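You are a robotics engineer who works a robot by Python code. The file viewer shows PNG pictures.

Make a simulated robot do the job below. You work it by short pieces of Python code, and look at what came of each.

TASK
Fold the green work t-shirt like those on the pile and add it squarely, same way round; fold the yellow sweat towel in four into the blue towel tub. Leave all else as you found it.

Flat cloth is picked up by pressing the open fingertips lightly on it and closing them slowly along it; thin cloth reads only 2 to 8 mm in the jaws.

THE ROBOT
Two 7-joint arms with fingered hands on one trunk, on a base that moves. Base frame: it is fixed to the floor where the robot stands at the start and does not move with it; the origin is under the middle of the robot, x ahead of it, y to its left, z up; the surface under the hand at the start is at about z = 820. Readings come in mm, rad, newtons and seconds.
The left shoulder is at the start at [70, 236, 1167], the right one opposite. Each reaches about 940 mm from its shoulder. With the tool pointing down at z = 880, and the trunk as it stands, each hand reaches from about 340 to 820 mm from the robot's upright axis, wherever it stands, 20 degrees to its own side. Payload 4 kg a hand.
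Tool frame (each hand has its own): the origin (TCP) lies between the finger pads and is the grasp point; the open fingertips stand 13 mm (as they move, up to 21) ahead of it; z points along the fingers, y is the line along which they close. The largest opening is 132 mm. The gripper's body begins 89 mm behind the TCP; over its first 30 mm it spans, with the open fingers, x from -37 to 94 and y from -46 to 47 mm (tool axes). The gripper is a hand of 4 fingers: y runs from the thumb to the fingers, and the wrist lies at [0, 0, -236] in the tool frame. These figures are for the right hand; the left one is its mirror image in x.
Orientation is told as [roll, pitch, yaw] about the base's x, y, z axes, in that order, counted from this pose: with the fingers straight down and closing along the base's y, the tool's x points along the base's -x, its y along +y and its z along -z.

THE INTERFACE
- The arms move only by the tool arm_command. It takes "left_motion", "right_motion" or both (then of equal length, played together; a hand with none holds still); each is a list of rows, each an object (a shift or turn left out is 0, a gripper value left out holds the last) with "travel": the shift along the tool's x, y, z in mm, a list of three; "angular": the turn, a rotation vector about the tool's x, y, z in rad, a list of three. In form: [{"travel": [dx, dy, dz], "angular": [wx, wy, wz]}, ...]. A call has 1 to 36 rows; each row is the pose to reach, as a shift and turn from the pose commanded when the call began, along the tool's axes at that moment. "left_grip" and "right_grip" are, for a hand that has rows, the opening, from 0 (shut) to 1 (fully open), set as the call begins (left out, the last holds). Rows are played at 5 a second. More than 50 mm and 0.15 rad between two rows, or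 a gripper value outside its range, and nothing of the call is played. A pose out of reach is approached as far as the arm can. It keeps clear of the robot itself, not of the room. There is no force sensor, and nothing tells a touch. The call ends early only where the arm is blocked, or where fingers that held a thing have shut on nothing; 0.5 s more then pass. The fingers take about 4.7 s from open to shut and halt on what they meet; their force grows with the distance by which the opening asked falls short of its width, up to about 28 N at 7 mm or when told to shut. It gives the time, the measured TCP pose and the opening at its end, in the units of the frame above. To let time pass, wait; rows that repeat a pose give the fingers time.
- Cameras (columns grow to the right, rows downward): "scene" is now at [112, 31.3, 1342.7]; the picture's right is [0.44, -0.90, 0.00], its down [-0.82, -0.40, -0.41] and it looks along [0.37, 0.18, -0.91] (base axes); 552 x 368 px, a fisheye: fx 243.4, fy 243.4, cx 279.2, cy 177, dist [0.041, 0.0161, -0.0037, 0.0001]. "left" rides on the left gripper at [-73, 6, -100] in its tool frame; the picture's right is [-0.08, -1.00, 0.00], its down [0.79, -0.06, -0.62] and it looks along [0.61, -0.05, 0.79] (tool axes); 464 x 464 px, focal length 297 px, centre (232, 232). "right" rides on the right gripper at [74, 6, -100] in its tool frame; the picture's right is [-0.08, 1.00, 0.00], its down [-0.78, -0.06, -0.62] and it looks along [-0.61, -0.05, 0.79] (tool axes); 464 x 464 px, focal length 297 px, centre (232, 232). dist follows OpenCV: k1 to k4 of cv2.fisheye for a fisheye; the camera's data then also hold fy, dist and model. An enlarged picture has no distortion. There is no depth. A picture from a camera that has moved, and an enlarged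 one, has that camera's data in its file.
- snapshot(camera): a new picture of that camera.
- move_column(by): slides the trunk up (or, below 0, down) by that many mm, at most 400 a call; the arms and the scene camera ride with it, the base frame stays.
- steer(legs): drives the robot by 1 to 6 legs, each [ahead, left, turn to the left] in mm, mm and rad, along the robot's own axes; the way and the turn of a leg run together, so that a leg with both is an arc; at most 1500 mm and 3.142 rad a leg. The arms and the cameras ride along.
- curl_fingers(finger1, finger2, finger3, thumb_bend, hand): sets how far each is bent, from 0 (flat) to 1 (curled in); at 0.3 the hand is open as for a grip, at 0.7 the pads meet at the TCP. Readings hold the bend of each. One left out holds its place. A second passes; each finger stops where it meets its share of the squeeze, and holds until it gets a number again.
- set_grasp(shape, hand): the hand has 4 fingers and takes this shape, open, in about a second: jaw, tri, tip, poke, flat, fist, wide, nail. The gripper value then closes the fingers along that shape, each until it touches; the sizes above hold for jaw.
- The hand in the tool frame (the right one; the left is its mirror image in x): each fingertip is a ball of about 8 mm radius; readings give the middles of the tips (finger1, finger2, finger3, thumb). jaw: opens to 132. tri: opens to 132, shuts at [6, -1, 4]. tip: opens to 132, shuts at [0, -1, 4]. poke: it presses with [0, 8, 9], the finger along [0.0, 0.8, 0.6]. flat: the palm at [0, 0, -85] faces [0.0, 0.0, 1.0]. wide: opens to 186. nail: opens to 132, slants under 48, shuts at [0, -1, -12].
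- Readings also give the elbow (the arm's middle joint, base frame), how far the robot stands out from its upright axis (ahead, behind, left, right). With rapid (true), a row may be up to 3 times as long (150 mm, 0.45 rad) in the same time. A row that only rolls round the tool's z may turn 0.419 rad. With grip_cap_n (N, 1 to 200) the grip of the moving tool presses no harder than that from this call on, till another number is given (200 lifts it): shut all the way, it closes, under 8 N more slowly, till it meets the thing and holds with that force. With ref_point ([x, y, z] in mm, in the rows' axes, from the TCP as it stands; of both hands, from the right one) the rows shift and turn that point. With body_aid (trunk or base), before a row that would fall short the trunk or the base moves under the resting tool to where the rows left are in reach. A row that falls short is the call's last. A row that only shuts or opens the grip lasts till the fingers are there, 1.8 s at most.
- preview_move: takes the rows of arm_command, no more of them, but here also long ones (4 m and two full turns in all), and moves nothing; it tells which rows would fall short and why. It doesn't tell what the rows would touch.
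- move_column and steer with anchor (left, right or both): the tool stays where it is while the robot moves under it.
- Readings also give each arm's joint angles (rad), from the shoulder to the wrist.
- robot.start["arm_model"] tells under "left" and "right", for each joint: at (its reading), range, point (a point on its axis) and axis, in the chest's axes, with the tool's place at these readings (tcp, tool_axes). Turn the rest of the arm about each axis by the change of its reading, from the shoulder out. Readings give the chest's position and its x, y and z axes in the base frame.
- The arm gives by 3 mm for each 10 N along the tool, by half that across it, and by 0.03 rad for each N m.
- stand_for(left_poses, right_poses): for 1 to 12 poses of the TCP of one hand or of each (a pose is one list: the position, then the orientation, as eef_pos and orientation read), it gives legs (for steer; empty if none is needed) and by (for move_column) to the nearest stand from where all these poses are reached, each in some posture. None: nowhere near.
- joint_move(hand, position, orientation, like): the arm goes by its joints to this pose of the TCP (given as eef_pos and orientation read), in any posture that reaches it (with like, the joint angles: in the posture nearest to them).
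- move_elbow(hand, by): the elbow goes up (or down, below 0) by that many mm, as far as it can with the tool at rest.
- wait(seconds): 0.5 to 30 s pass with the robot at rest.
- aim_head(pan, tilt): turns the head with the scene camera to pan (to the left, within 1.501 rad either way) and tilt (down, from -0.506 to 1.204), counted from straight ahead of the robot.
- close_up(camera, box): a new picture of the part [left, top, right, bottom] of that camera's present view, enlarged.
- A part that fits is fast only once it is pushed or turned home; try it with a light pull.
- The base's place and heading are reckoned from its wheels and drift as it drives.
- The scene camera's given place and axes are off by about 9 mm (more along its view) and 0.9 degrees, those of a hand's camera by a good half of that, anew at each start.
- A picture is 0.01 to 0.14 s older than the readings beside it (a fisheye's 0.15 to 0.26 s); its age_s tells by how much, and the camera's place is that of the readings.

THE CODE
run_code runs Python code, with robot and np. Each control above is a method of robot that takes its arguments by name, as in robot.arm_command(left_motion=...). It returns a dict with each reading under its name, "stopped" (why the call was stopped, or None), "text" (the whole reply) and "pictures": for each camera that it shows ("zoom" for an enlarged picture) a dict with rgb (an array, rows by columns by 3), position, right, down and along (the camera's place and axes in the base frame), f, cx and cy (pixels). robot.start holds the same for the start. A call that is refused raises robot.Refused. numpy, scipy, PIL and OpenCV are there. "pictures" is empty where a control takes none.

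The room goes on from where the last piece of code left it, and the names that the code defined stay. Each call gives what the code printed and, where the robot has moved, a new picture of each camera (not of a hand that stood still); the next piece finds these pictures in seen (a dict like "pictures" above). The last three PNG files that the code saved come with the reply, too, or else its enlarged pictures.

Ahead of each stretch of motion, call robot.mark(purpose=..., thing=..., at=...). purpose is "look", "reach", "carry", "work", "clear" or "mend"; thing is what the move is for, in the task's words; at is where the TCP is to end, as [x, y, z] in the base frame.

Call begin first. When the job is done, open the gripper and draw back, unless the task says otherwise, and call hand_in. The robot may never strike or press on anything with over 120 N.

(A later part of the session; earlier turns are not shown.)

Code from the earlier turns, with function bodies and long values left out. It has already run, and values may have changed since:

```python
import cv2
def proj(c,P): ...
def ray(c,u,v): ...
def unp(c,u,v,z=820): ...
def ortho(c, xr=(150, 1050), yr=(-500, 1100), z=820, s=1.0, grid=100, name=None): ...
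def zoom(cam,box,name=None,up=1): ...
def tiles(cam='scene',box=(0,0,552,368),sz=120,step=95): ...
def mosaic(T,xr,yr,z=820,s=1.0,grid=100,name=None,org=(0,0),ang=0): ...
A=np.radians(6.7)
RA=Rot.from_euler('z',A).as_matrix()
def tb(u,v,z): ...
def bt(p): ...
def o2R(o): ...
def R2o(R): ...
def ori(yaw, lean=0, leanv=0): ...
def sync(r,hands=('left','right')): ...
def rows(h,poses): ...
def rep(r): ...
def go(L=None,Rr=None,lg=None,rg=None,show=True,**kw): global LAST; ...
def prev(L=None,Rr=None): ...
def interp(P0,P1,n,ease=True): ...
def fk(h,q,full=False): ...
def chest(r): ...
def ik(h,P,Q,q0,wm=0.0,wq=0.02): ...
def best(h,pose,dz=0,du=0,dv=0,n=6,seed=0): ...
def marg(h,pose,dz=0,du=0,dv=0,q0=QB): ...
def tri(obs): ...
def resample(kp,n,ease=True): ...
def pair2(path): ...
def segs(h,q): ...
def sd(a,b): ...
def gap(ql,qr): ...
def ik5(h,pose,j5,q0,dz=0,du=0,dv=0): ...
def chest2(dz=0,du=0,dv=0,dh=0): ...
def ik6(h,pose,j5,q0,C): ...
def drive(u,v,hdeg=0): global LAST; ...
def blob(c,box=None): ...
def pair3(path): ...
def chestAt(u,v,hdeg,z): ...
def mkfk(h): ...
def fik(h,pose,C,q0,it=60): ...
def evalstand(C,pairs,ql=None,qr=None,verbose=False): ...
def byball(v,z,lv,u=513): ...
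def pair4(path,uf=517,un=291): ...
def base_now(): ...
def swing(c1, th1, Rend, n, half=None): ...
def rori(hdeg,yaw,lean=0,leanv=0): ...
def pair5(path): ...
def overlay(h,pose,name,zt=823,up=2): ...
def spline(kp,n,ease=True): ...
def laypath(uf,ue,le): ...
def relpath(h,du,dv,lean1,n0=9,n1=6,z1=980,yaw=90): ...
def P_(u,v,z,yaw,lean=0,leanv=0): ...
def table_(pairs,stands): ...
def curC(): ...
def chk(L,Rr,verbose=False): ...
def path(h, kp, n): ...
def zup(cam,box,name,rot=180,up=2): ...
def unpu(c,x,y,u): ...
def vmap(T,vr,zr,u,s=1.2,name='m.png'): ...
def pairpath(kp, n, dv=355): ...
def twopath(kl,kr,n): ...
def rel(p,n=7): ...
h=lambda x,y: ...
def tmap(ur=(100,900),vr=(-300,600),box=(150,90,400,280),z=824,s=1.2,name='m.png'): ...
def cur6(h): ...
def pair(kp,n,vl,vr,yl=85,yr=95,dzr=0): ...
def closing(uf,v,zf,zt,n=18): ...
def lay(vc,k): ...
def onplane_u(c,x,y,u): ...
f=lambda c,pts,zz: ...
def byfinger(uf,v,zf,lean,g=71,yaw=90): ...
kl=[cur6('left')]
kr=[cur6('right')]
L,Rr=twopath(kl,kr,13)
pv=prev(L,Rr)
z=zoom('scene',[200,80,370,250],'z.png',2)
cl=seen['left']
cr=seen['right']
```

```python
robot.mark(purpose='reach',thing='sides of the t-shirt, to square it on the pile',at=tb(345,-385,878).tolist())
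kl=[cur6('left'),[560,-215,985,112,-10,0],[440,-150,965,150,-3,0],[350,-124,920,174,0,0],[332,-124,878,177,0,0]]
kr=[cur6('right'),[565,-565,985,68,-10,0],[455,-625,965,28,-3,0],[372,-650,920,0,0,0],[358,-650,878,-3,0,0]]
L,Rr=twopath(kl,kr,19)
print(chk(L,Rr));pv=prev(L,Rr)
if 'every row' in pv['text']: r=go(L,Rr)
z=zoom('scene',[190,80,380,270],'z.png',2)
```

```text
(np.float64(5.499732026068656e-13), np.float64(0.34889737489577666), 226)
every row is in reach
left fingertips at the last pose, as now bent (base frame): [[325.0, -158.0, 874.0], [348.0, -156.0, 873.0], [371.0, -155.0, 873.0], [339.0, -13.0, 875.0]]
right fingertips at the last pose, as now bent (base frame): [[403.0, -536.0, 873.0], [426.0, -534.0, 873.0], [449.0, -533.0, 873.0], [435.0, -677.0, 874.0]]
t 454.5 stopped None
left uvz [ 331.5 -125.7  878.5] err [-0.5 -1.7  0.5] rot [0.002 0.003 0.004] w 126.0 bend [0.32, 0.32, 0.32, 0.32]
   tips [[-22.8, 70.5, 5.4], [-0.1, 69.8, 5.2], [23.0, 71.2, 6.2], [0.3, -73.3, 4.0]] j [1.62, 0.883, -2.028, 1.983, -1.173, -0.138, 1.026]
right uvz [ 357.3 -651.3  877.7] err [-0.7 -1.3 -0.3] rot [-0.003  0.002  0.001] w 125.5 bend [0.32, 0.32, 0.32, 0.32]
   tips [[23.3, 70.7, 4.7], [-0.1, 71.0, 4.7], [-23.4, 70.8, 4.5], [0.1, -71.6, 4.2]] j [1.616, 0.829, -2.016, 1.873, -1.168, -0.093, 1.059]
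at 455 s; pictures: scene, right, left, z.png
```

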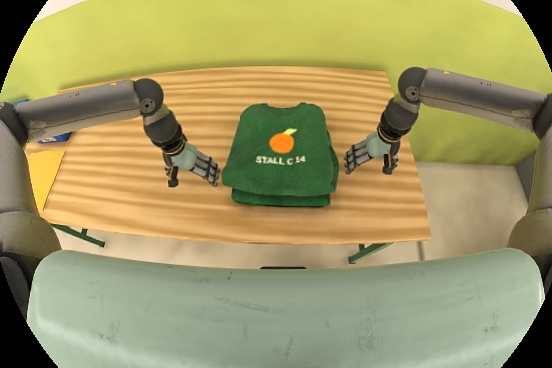

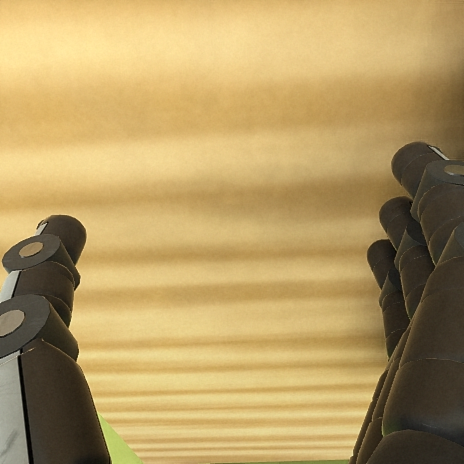

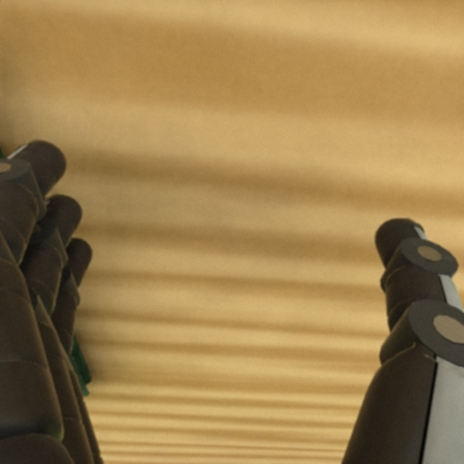

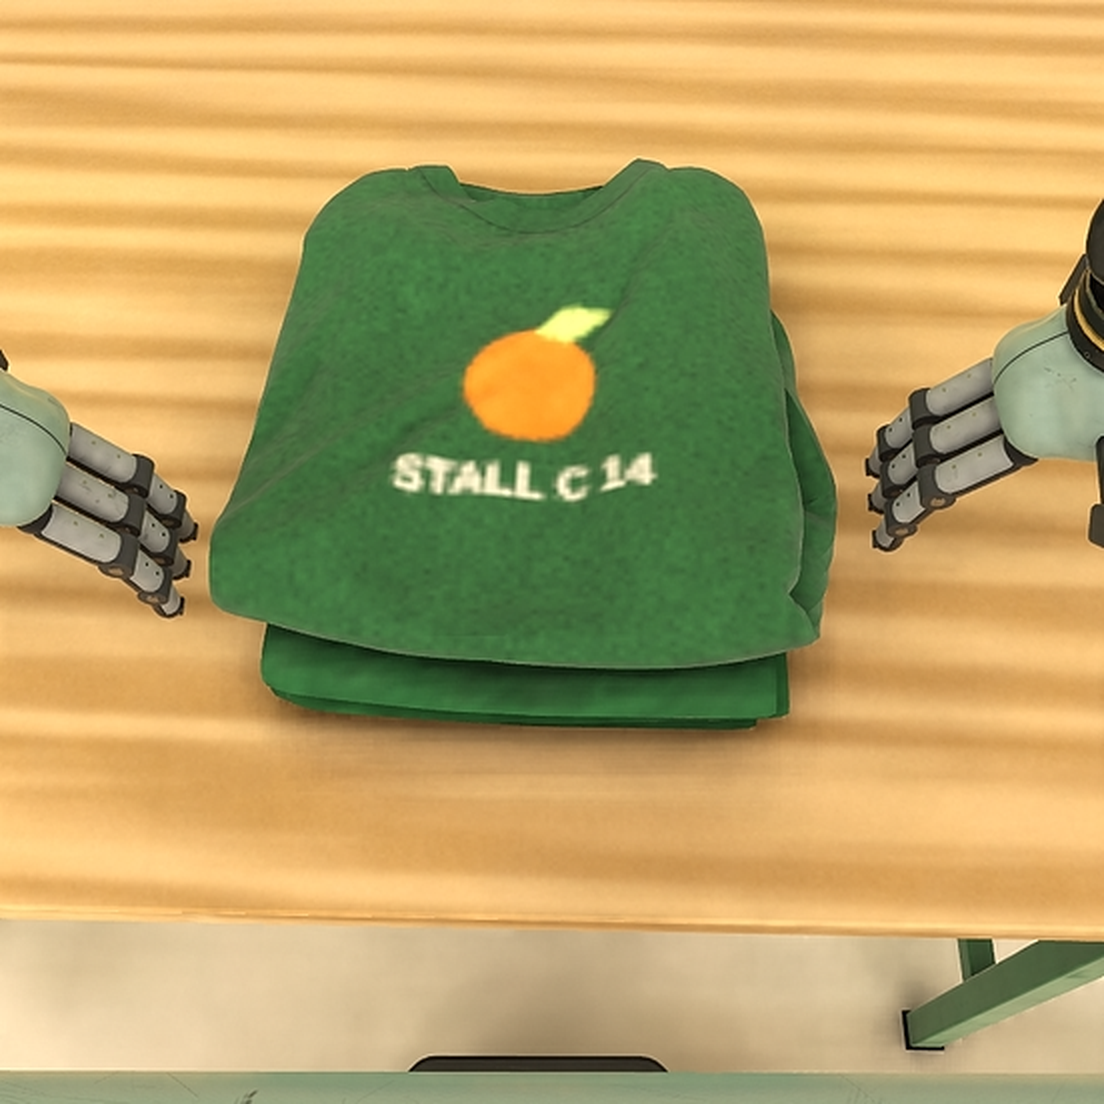

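```python
g=lambda x,y,zz: bt(unp(z,x/2,y/2,zz)).round(0)
print('L tips',g(185,607,868),g(190,570,868),g(198,532,868),'pile',g(265,630,878),g(261,670,878),'corner',g(210,570,885))
print('R tips',g(873,540,868),g(869,503,868),g(865,467,868),'pile',g(790,712,872),g(788,660,872),'bulge',g(836,510,885))
zl=zoom('scene',[200,155,245,200],'zl.png',1.5);zr=zoom('scene',[320,145,365,190],'zr.png',1.5)
```

```text
L tips [ 297. -213.  868.] [ 319. -213.  868.] [ 342. -215.  868.] pile [ 279. -258.  878.] [ 256. -258.  878.] corner [ 310. -228.  885.]
R tips [ 334. -585.  868.] [ 358. -586.  868.] [ 381. -587.  868.] pile [ 234. -528.  872.] [ 262. -530.  872.] bulge [ 344. -562.  885.]
at 455 s; pictures: zl.png, zr.png
```

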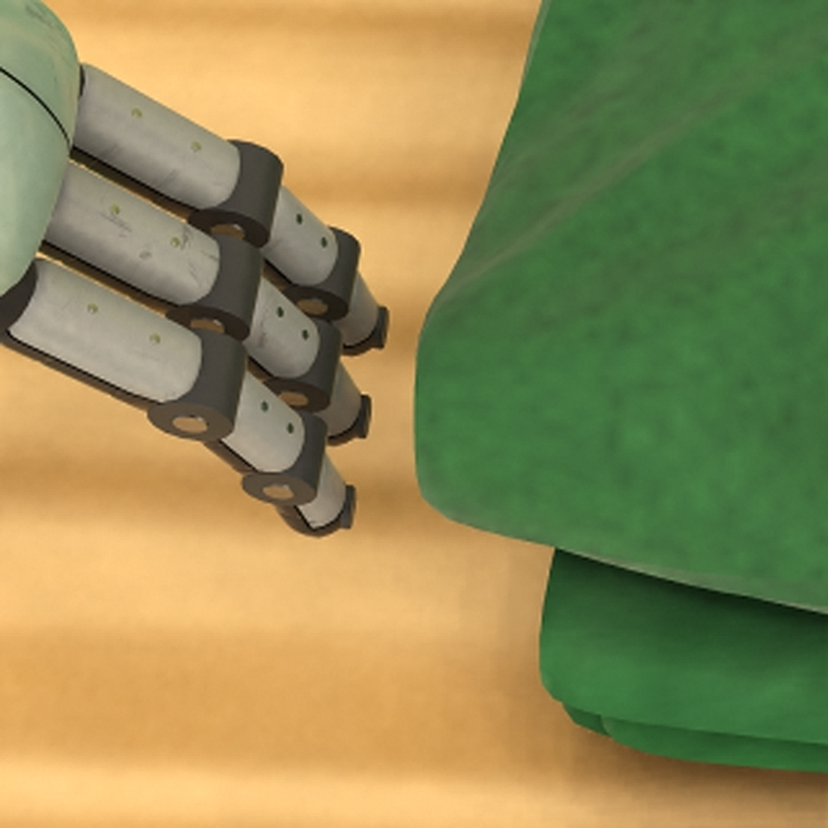

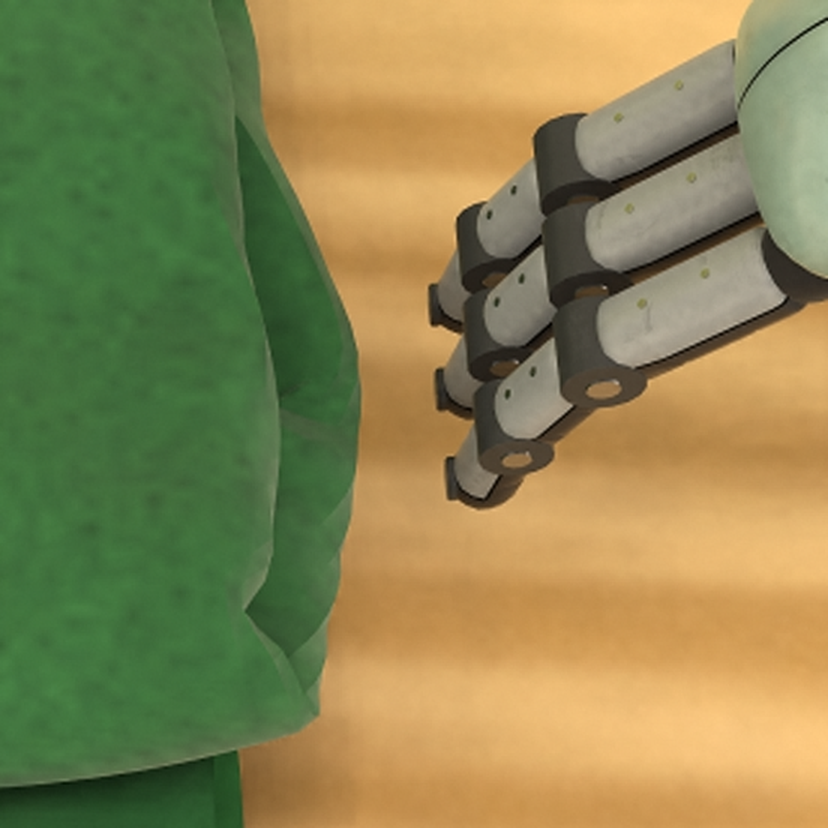

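```python
robot.mark(purpose='work',thing='pat the sides of the t-shirt flush with the pile',at=tb(345,-385,878).tolist())
l0=cur6('left');r0=cur6('right')
kl=[l0,l0+[0,-38,0,0,0,0]];kr=[r0,r0+[-2,45,0,0,0,0]]
L,Rr=twopath(kl,kr,7)
r=go(L,Rr)
z=zoom('scene',[190,80,380,270],'z.png',2)
```

```text
t 456.4 stopped None
left uvz [ 331.2 -163.8  878.9] err [-0.8 -1.8  0.9] rot [0.002 0.003 0.004] w 126.0 bend [0.32, 0.32, 0.32, 0.32]
   tips [[-22.8, 70.5, 5.4], [-0.1, 69.8, 5.2], [23.0, 71.2, 6.2], [0.3, -73.3, 4.0]] j [1.595, 0.789, -1.995, 1.983, -1.189, -0.145, 1.121]
right uvz [ 354.7 -606.7  877.5] err [-1.3 -1.7 -0.5] rot [-0.002  0.002  0.001] w 125.3 bend [0.32, 0.33, 0.32, 0.32]
   tips [[23.1, 69.8, 5.1], [0.0, 70.1, 4.9], [-23.4, 70.8, 4.5], [0.1, -71.6, 4.2]] j [1.59, 0.73, -1.981, 1.88, -1.189, -0.108, 1.168]
at 456 s; pictures: scene, right, left, z.png
```

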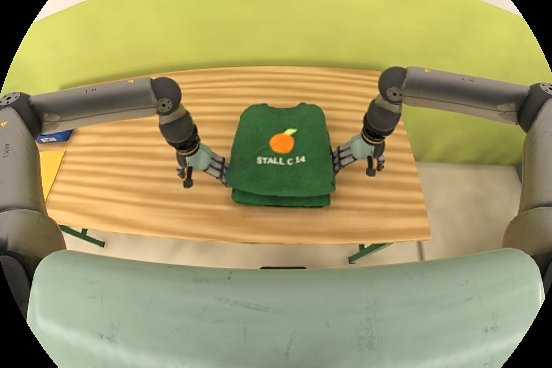

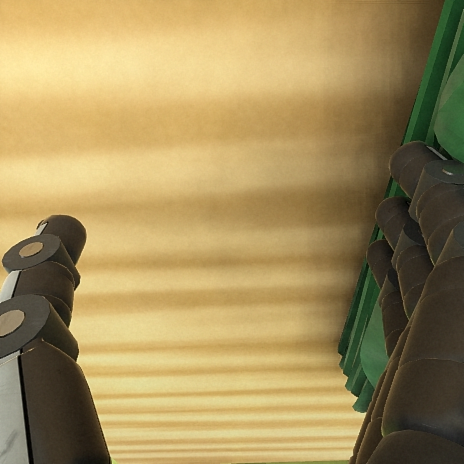

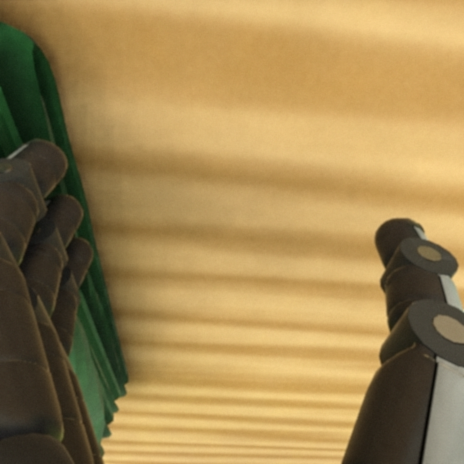

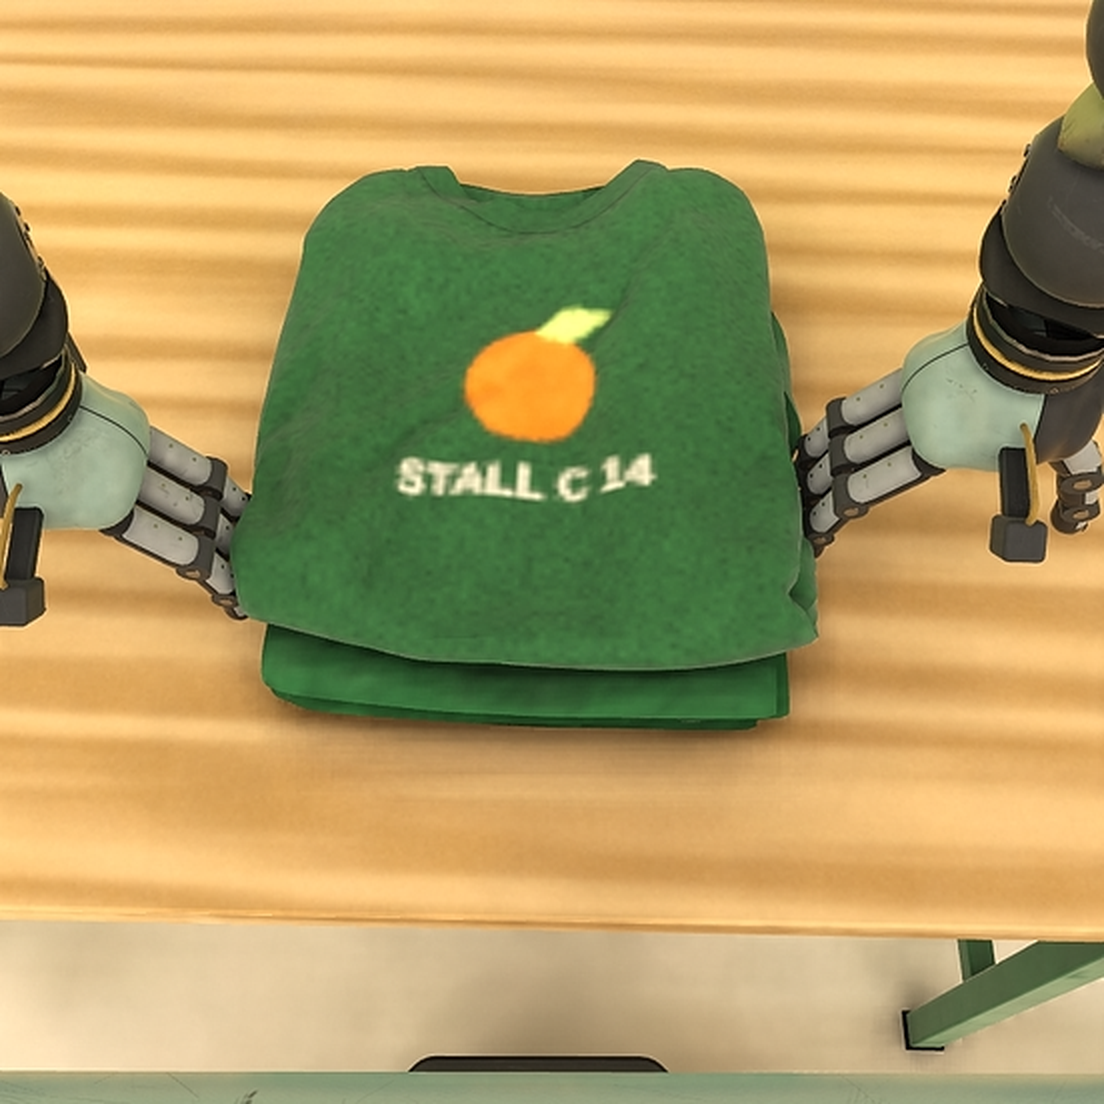

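```python
def about_tip(c,dlv,sh=(0,0,0)):
    tp=np.array([0,79,8.]);p=tb(*c[:3])+ori(*c[3:])@tp+RA@np.array(sh,float)
    c2=np.array(c,float);c2[5]+=dlv;c2[:3]=bt(p-ori(*c2[3:])@tp);return c2
l0=cur6('left');r0=cur6('right')
l1=about_tip(l0,-20,(0,-1,3));r1=about_tip(r0,12,(-35,2,2))
L,Rr=twopath([l0,l1],[r0,r1],7)
print(l1.round(1),r1.round(1),chk(L,Rr))
r=go(L,Rr)
z=zoom('scene',[190,80,380,270],'z.png',2)
```

```text
[ 332.  -170.5  907.5  177.     0.   -20. ] [ 321.  -599.6  896.2   -3.     0.    12. ] (np.float64(4.742809390423811e-13), np.float64(0.2441247033503875), 256)
t 458.4 stopped None
left uvz [ 330.6 -172.   908.6] err [-1.4 -1.6  1.1] rot [0.002 0.001 0.002] w 126.0 bend [0.32, 0.32, 0.32, 0.32]
   tips [[-22.8, 70.5, 5.4], [-0.1, 69.8, 5.2], [23.0, 71.2, 6.2], [0.3, -73.3, 4.0]] j [1.742, 0.4, -2.154, 1.936, -1.386, -0.056, 1.454]
right uvz [ 320.  -601.4  896.2] err [-1.  -1.8 -0. ] rot [ 0.005 -0.001 -0.002] w 125.5 bend [0.32, 0.32, 0.32, 0.32]
   tips [[22.8, 69.3, 6.0], [0.0, 70.1, 4.9], [-23.4, 70.8, 4.5], [0.1, -71.6, 4.2]] j [1.716, 0.536, -2.124, 1.997, -1.285, -0.113, 1.471]
at 458 s; pictures: scene, right, left, z.png
```

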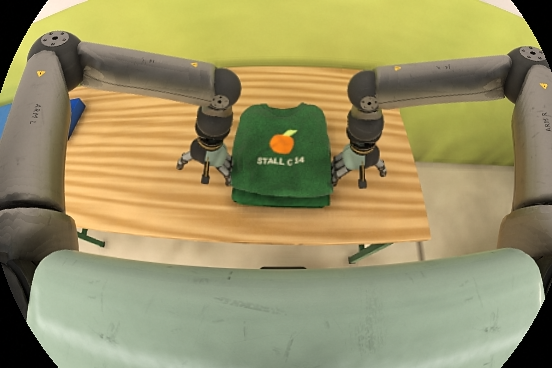

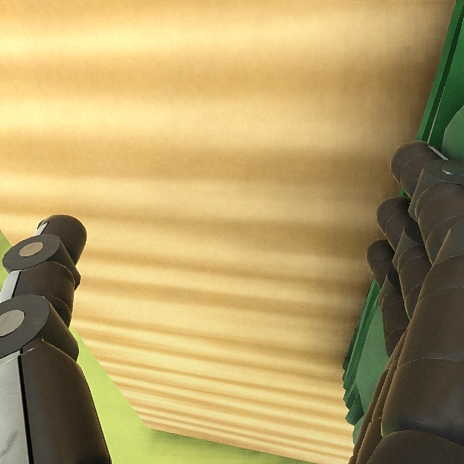

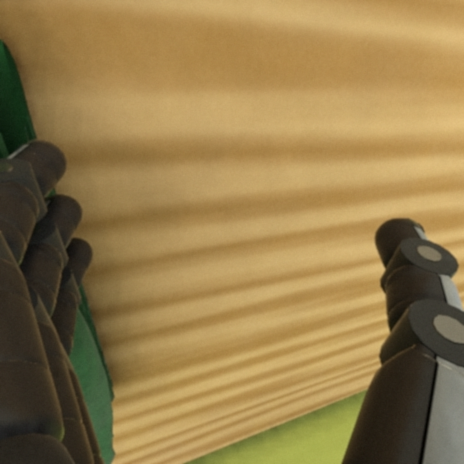

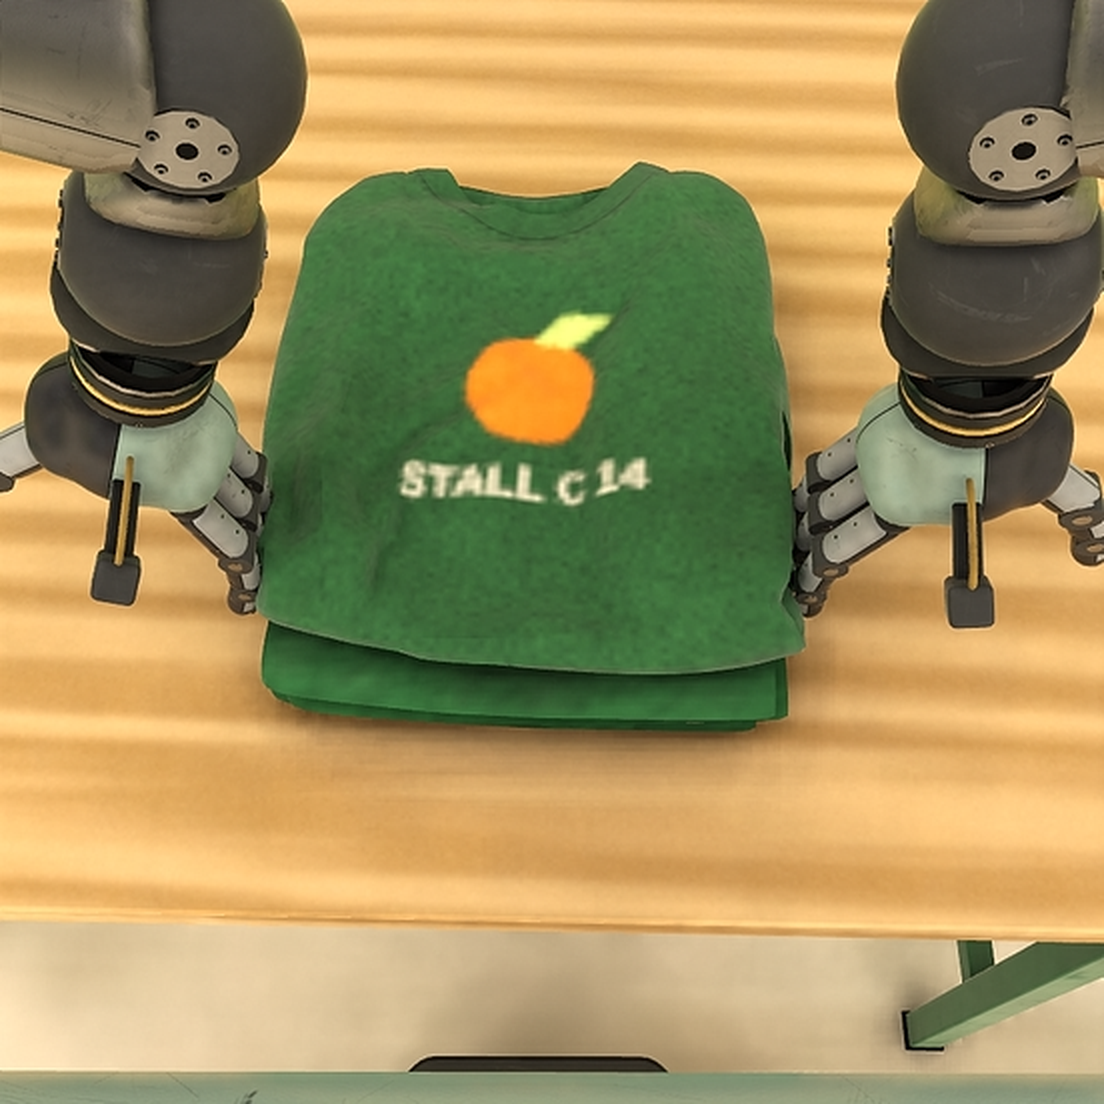

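```python
robot.mark(purpose='clear',thing='green work t-shirt',at=tb(290,-385,985).tolist())
l0=cur6('left');r0=cur6('right')
kl=[l0,l0+[0,30,2,0,0,3],[315,-135,955,150,0,-8],[290,-150,985,110,0,0]]
kr=[r0,r0+[0,-30,2,0,0,-2],[310,-640,950,28,0,5],[290,-620,985,70,0,0]]
L,Rr=twopath(kl,kr,14)
print(chk(L,Rr));pv=prev(L,Rr)
if 'every row' in pv['text']: r=go(L,Rr,lg=0.8,rg=0.8)
z=zoom('scene',[200,80,370,250],'z.png',2)
c=mosaic([z],(200,650),(-600,-150),z=900,s=2,grid=50,ang=A,name='m2.png')
```

```text
(np.float64(6.503243085960923e-13), np.float64(0.24372983544617055), 283)
every row is in reach
left fingertips at the last pose, as now bent (base frame): [[231.0, -128.0, 980.0], [242.0, -149.0, 979.0], [252.0, -170.0, 979.0], [370.0, -84.0, 982.0]]
right fingertips at the last pose, as now bent (base frame): [[286.0, -590.0, 979.0], [292.0, -567.0, 980.0], [296.0, -545.0, 980.0], [430.0, -600.0, 981.0]]
t 461.7 stopped None
left uvz [ 288.7 -152.   985.8] err [-1.3 -2.   0.8] rot [ 0.006 -0.002  0.002] w 105.6 bend [0.38, 0.38, 0.38, 0.38]
   tips [[-22.5, 61.2, 5.5], [0.5, 60.4, 5.9], [23.2, 60.8, 5.2], [-0.2, -63.4, 3.3]] j [2.037, 0.845, -2.194, 2.279, -1.182, 0.059, 0.141]
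right uvz [ 288.9 -621.4  984.6] err [-1.1 -1.4 -0.4] rot [ 0.004 -0.001  0.002] w 103.5 bend [0.38, 0.38, 0.38, 0.39]
   tips [[22.7, 60.4, 5.3], [-0.7, 60.0, 6.0], [-22.9, 61.1, 5.1], [0.0, -62.5, 4.6]] j [1.979, 0.857, -2.124, 2.26, -1.218, 0.054, 0.108]
at 462 s; pictures: scene, right, left, z.png, m2.png
```

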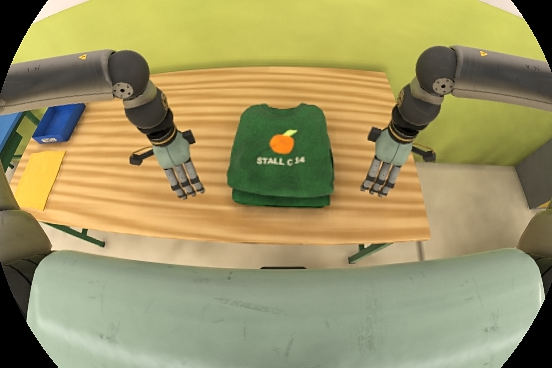

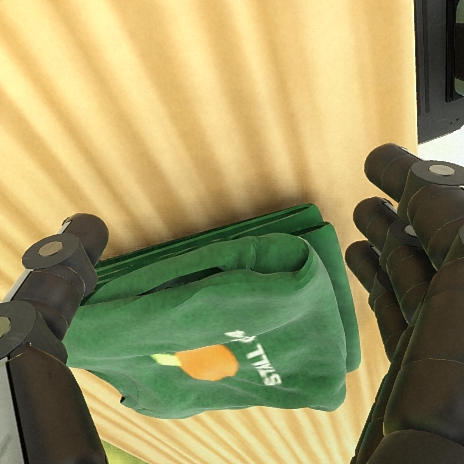

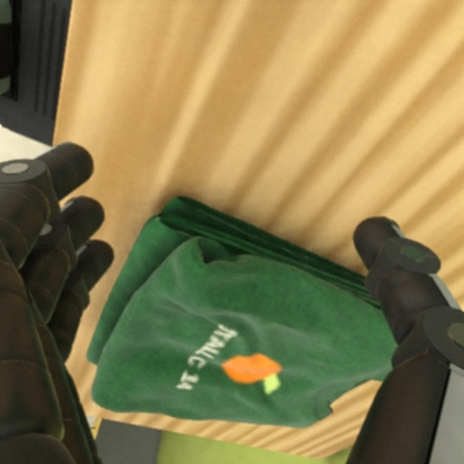

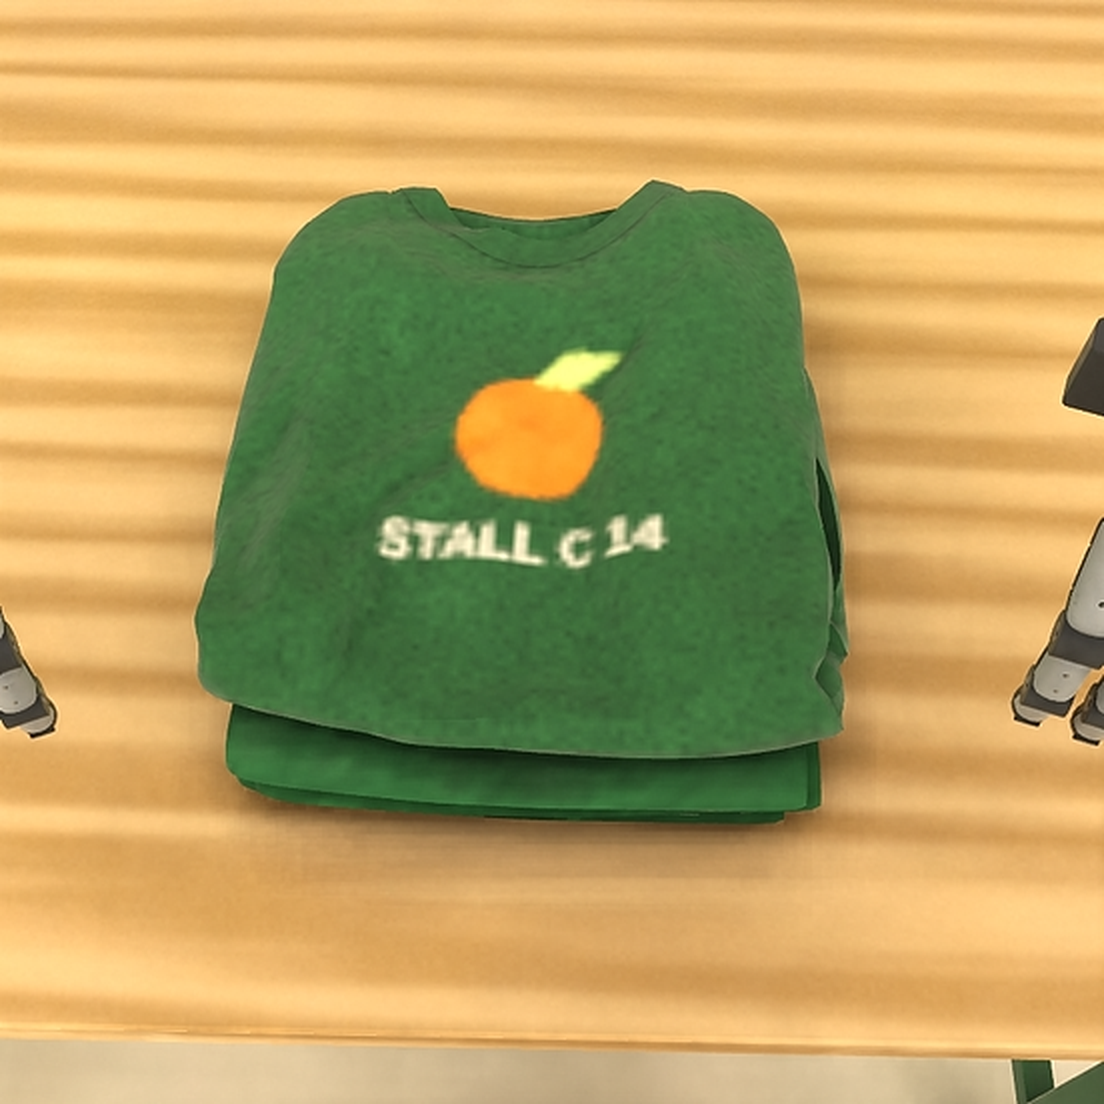

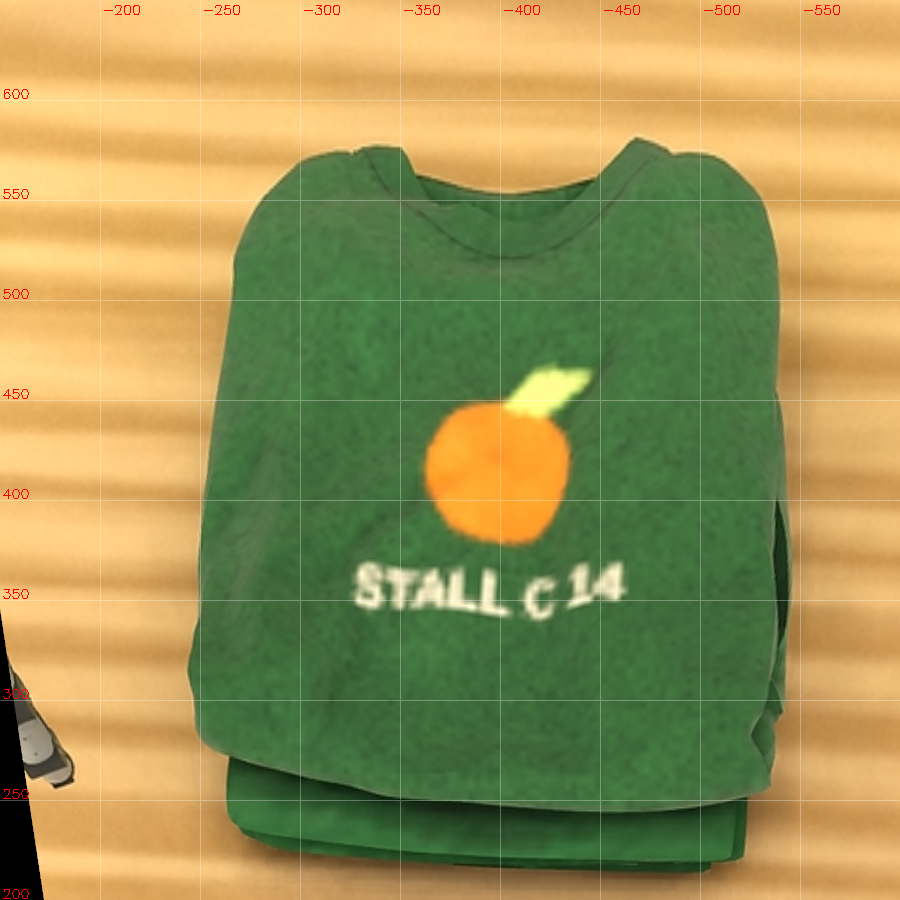

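```python
zl=zoom('left',[70,170,410,450],'zl.png',2.2);zr=zoom('right',[50,170,390,450],'zr.png',2.2)
cl=seen['left'];cr=seen['right']
def cen(c,lo=(200,90,0),hi=(255,175,90),box=None):
    im=c['rgb'].astype(int);m=(im[...,0]>215)&(im[...,1]<175)&(im[...,1]>90)&(im[...,2]<75)
    n,lab,st,ce=cv2.connectedComponentsWithStats(m.astype(np.uint8));i=1+np.argmax(st[1:,4]);return ce[i]
print('orange',tri([(cl,250,368),(cr,207,363)]))
print('text S',tri([(cl,226,331),(cr,273,381)]),'text 4',tri([(cl,186,388),(cr,232,333)]))
```

```text
orange (array([ 423.7, -392.6,  904.5]), [[0.6, 0.6], [0.6, -0.7]])
text S (array([ 364.2, -328.4,  909.6]), [[1.0, 0.8], [0.8, -0.8]]) text 4 (array([ 364.6, -450.8,  914.6]), [[0.7, 0.7], [1.0, -0.9]])
at 462 s; pictures: zl.png, zr.png
```

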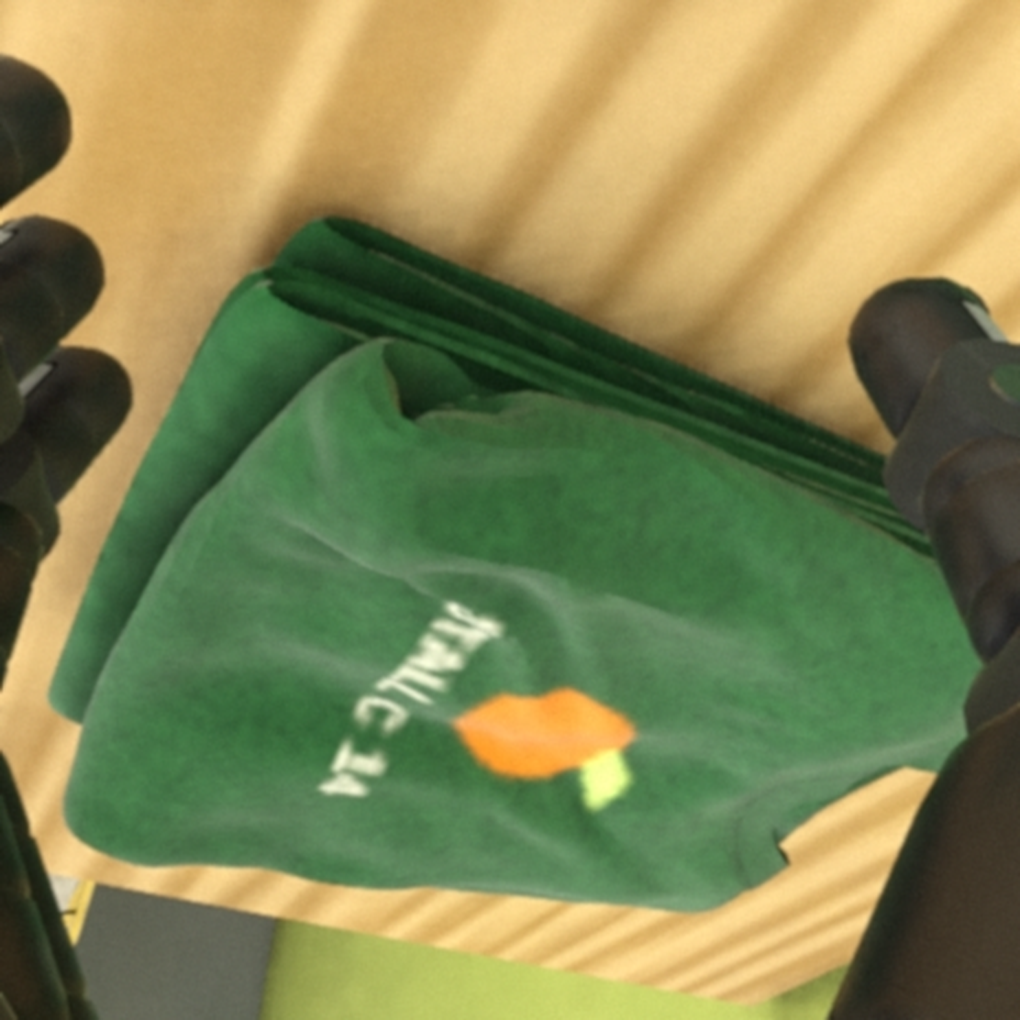

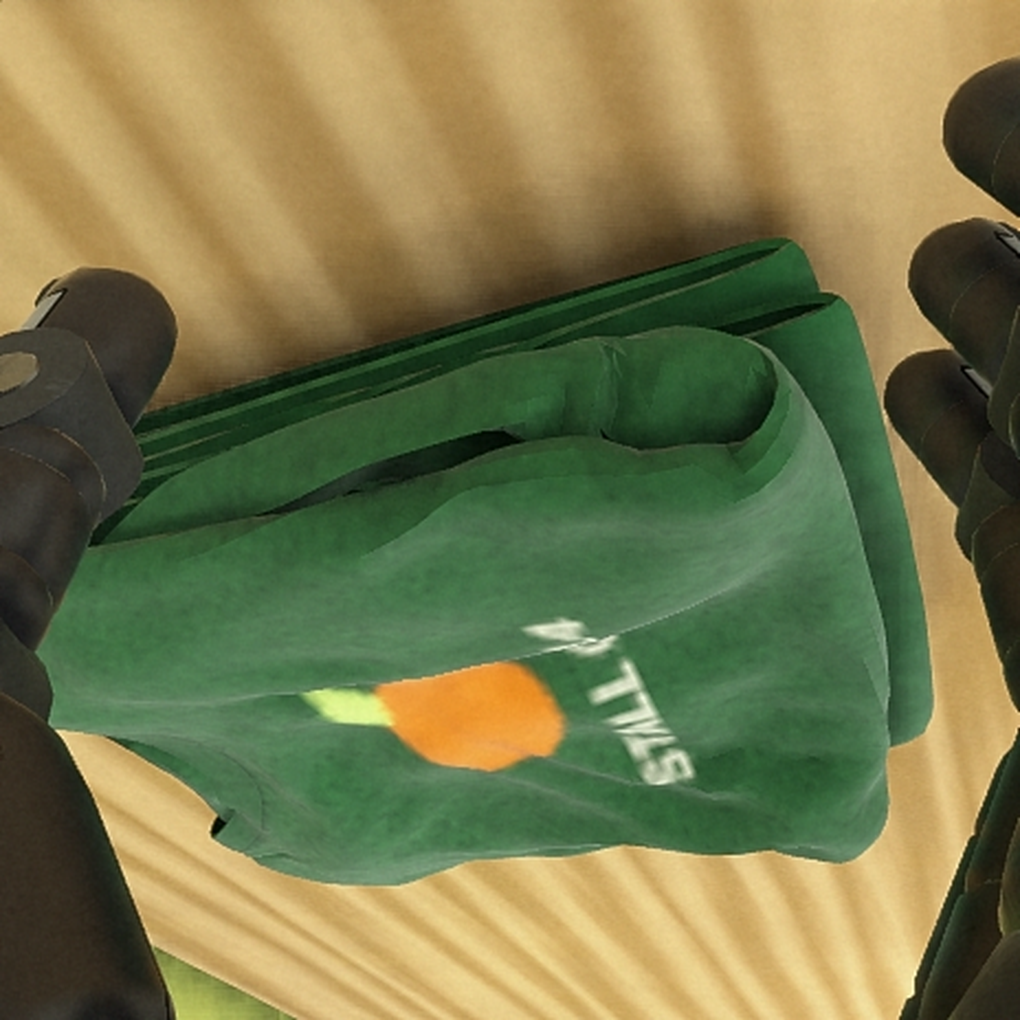

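```python
def onv(c,x,y,v):
    d=RA.T@ray(c,x,y);p=bt(c['position']);return (p+d*(v-p[1])/d[1]).round(0).tolist()
s=2.2
print('R loop',[onv(zr,x/s,y/s,-525) for x,y in[(700,328),(778,385),(735,448),(620,440),(450,455),(260,515)]],'pile',[onv(zr,x/s,y/s,-512) for x,y in[(835,297),(720,330),(790,240)]])
print('R ridge',[onv(zr,x/s,y/s,-480) for x,y in[(760,570),(650,630),(500,660),(300,692)]])
print('L side silhouette from right cam',[onv(zr,x/s,y/s,-280) for x,y in[(845,860),(750,850),(620,845),(380,883)]])
print('R side silhouette from left cam',[onv(zl,x/s,y/s,-490) for x,y in[(130,862),(250,868),(400,887),(700,910)]])
print('L loop',[onv(zl,x/s,y/s,-242) for x,y in[(385,342),(410,418),(530,395),(470,385),(700,445)]],'pile',[onv(zl,x/s,y/s,-250) for x,y in[(268,283),(370,338),(325,218)]])
```

```text
R loop [[283.0, -525.0, 884.0], [267.0, -525.0, 916.0], [281.0, -525.0, 932.0], [311.0, -525.0, 918.0], [363.0, -525.0, 902.0], [431.0, -525.0, 902.0]] pile [[245.0, -512.0, 874.0], [280.0, -512.0, 872.0], [251.0, -512.0, 840.0]]
R ridge [[289.0, -480.0, 936.0], [321.0, -480.0, 945.0], [367.0, -480.0, 943.0], [438.0, -480.0, 936.0]]
L side silhouette from right cam [[310.0, -280.0, 936.0], [348.0, -280.0, 926.0], [407.0, -280.0, 914.0], [533.0, -280.0, 911.0]]
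R side silhouette from left cam [[290.0, -490.0, 938.0], [337.0, -490.0, 933.0], [403.0, -490.0, 930.0], [558.0, -490.0, 917.0]]
L loop [[299.0, -242.0, 889.0], [308.0, -242.0, 916.0], [345.0, -242.0, 891.0], [325.0, -242.0, 895.0], [404.0, -242.0, 887.0]] pile [[263.0, -250.0, 871.0], [296.0, -250.0, 880.0], [275.0, -250.0, 826.0]]
at 462 s; pictures: none, as the robot has not moved
```

```python
robot.mark(purpose='work',thing='press the fold of the t-shirt flat',at=tb(345,-388,907).tolist())
kl=[cur6('left'),[335,-235,982,96,0,0],[366,-286,955,88,0,0],[366,-288,925,87,0,0],[360,-289,908,87,0,0],[342,-289,906,87,0,0]]
kr=[cur6('right'),[330,-540,982,82,0,0],[356,-488,955,87,0,0],[356,-485,925,87,0,0],[350,-483,908,87,0,0],[333,-482,906,87,0,0]]
L,Rr=twopath(kl,kr,17)
print(chk(L,Rr));pv=prev(L,Rr)
if 'every row' in pv['text']: r=go(L,Rr)
z=zoom('scene',[200,80,370,250],'z.png',2)
```

```text
(np.float64(4.2882107575024797e-13), np.float64(0.2636896930723993), 193)
every row is in reach
left fingertips at the last pose, as now bent (base frame): [[311.0, -230.0, 901.0], [312.0, -253.0, 900.0], [314.0, -276.0, 901.0], [436.0, -245.0, 903.0]]
right fingertips at the last pose, as now bent (base frame): [[327.0, -468.0, 901.0], [327.0, -445.0, 900.0], [324.0, -422.0, 901.0], [448.0, -437.0, 902.0]]
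t 465.5 stopped None
left uvz [ 341.7 -290.   906.6] err [-0.3 -1.   0.6] rot [ 0.002  0.002 -0.   ] w 105.6 bend [0.38, 0.38, 0.38, 0.38]
   tips [[-22.5, 61.2, 5.5], [0.5, 60.4, 5.9], [23.2, 60.8, 5.2], [-0.2, -63.4, 3.3]] j [1.784, 0.365, -2.159, 1.916, -1.026, 0.021, -0.117]
right uvz [ 332.1 -483.3  906.1] err [-0.9 -1.3  0.1] rot [ 0.005 -0.003  0.002] w 103.5 bend [0.38, 0.38, 0.38, 0.39]
   tips [[23.6, 59.7, 5.6], [-0.7, 60.0, 6.0], [-22.8, 60.5, 5.0], [0.9, -63.3, 3.5]] j [1.742, 0.384, -2.101, 1.934, -1.075, -0.017, -0.023]
at 466 s; pictures: scene, right, left, z.png
```

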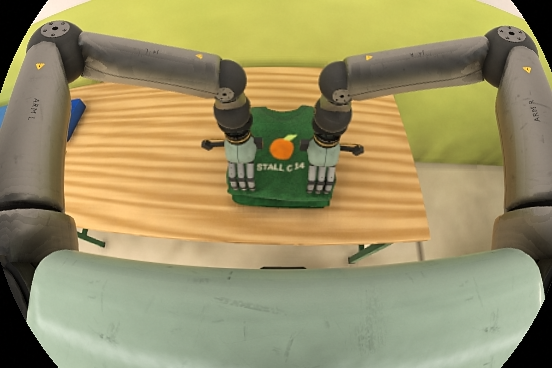

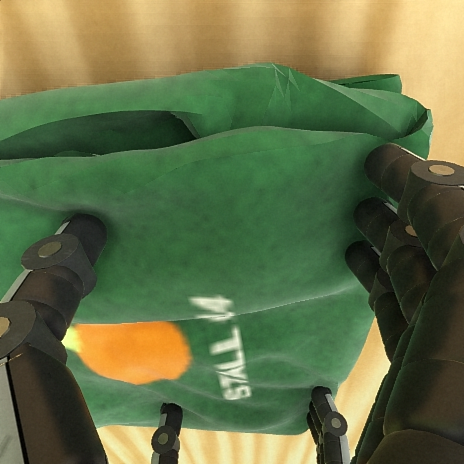

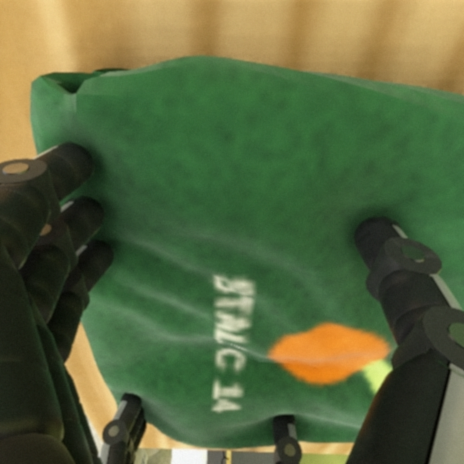

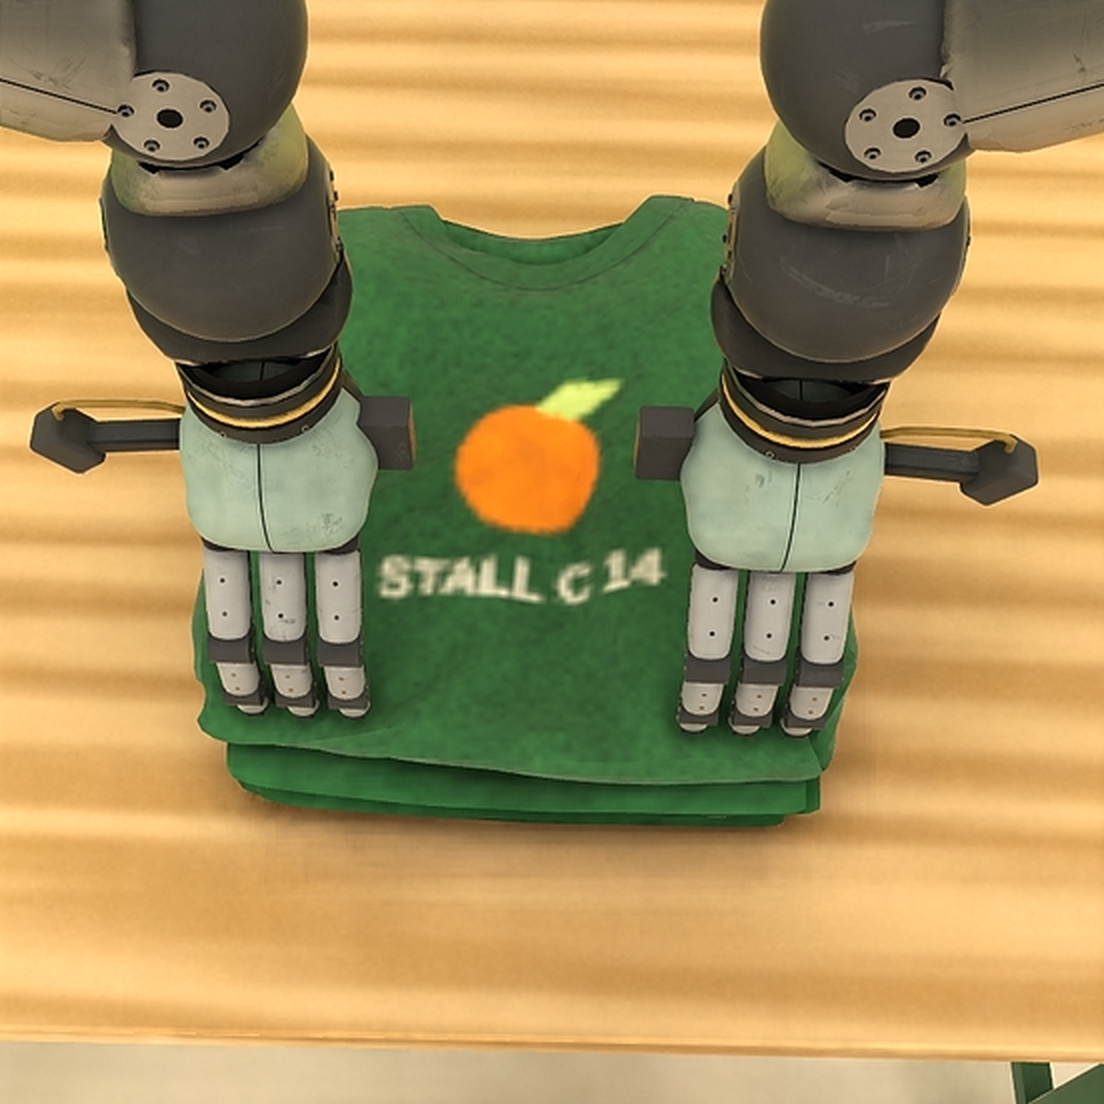

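```python
l0=cur6('left');r0=cur6('right')
L,Rr=twopath([l0,l0+[0,0,-6,0,0,0]],[r0,r0+[0,0,-6,0,0,0]],3)
r=go(L,Rr)
robot.mark(purpose='clear',thing='green work t-shirt',at=tb(290,-385,990).tolist())
l0=cur6('left');r0=cur6('right')
L,Rr=twopath([l0,l0+[0,0,30,0,0,0],[320,-255,975,90,0,0],[290,-190,990,92,0,0]],[r0,r0+[0,0,30,0,0,0],[315,-515,975,88,0,0],[290,-580,990,88,0,0]],10)
r=go(L,Rr,lg=0.6,rg=0.6)
z=zoom('scene',[200,80,370,250],'z.png',2)
zl=zoom('left',[70,120,410,450],'zl.png',2.2);zr=zoom('right',[50,120,390,450],'zr.png',2.2)
```

```text
t 466.7 stopped None
left uvz [ 341.2 -290.4  902.2] err [-0.8 -1.4  2.2] rot [ 0.002 -0.002  0.001] w 106.1 bend [0.38, 0.38, 0.38, 0.38]
   tips [[-22.5, 61.2, 5.5], [0.5, 60.4, 5.9], [23.2, 60.8, 5.2], [-0.2, -62.7, 3.9]] j [1.775, 0.361, -2.162, 1.911, -1.021, 0.01, -0.119]
right uvz [ 332.2 -483.1  901.6] err [-0.8 -1.1  1.6] rot [ 0.005 -0.003 -0.   ] w 104.2 bend [0.38, 0.38, 0.38, 0.39]
   tips [[23.6, 59.7, 5.6], [0.4, 61.0, 5.4], [-22.7, 61.1, 5.0], [0.5, -62.9, 2.1]] j [1.731, 0.38, -2.105, 1.927, -1.072, -0.024, -0.028]
t 469.4 stopped None
left uvz [ 288.6 -191.5  990.6] err [-1.4 -1.5  0.6] rot [0.005 0.    0.001] w 80.1 bend [0.46, 0.46, 0.46, 0.46]
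   tips [[-23.3, 48.5, 5.1], [-0.7, 47.0, 4.4], [23.1, 47.4, 4.5], [0.1, -49.0, 3.6]] j [2.026, 0.723, -2.155, 2.274, -1.155, 0.084, -0.054]
right uvz [ 289.  -581.6  990. ] err [-1.  -1.6  0. ] rot [ 0.005 -0.002 -0.002] w 79.6 bend [0.46, 0.46, 0.46, 0.46]
   tips [[22.5, 48.0, 4.9], [0.2, 47.8, 4.8], [-23.6, 46.6, 5.2], [0.2, -48.7, 4.2]] j [1.983, 0.735, -2.101, 2.26, -1.185, 0.075, -0.082]
at 469 s; pictures: scene, right, left, z.png, zl.png, zr.png
```

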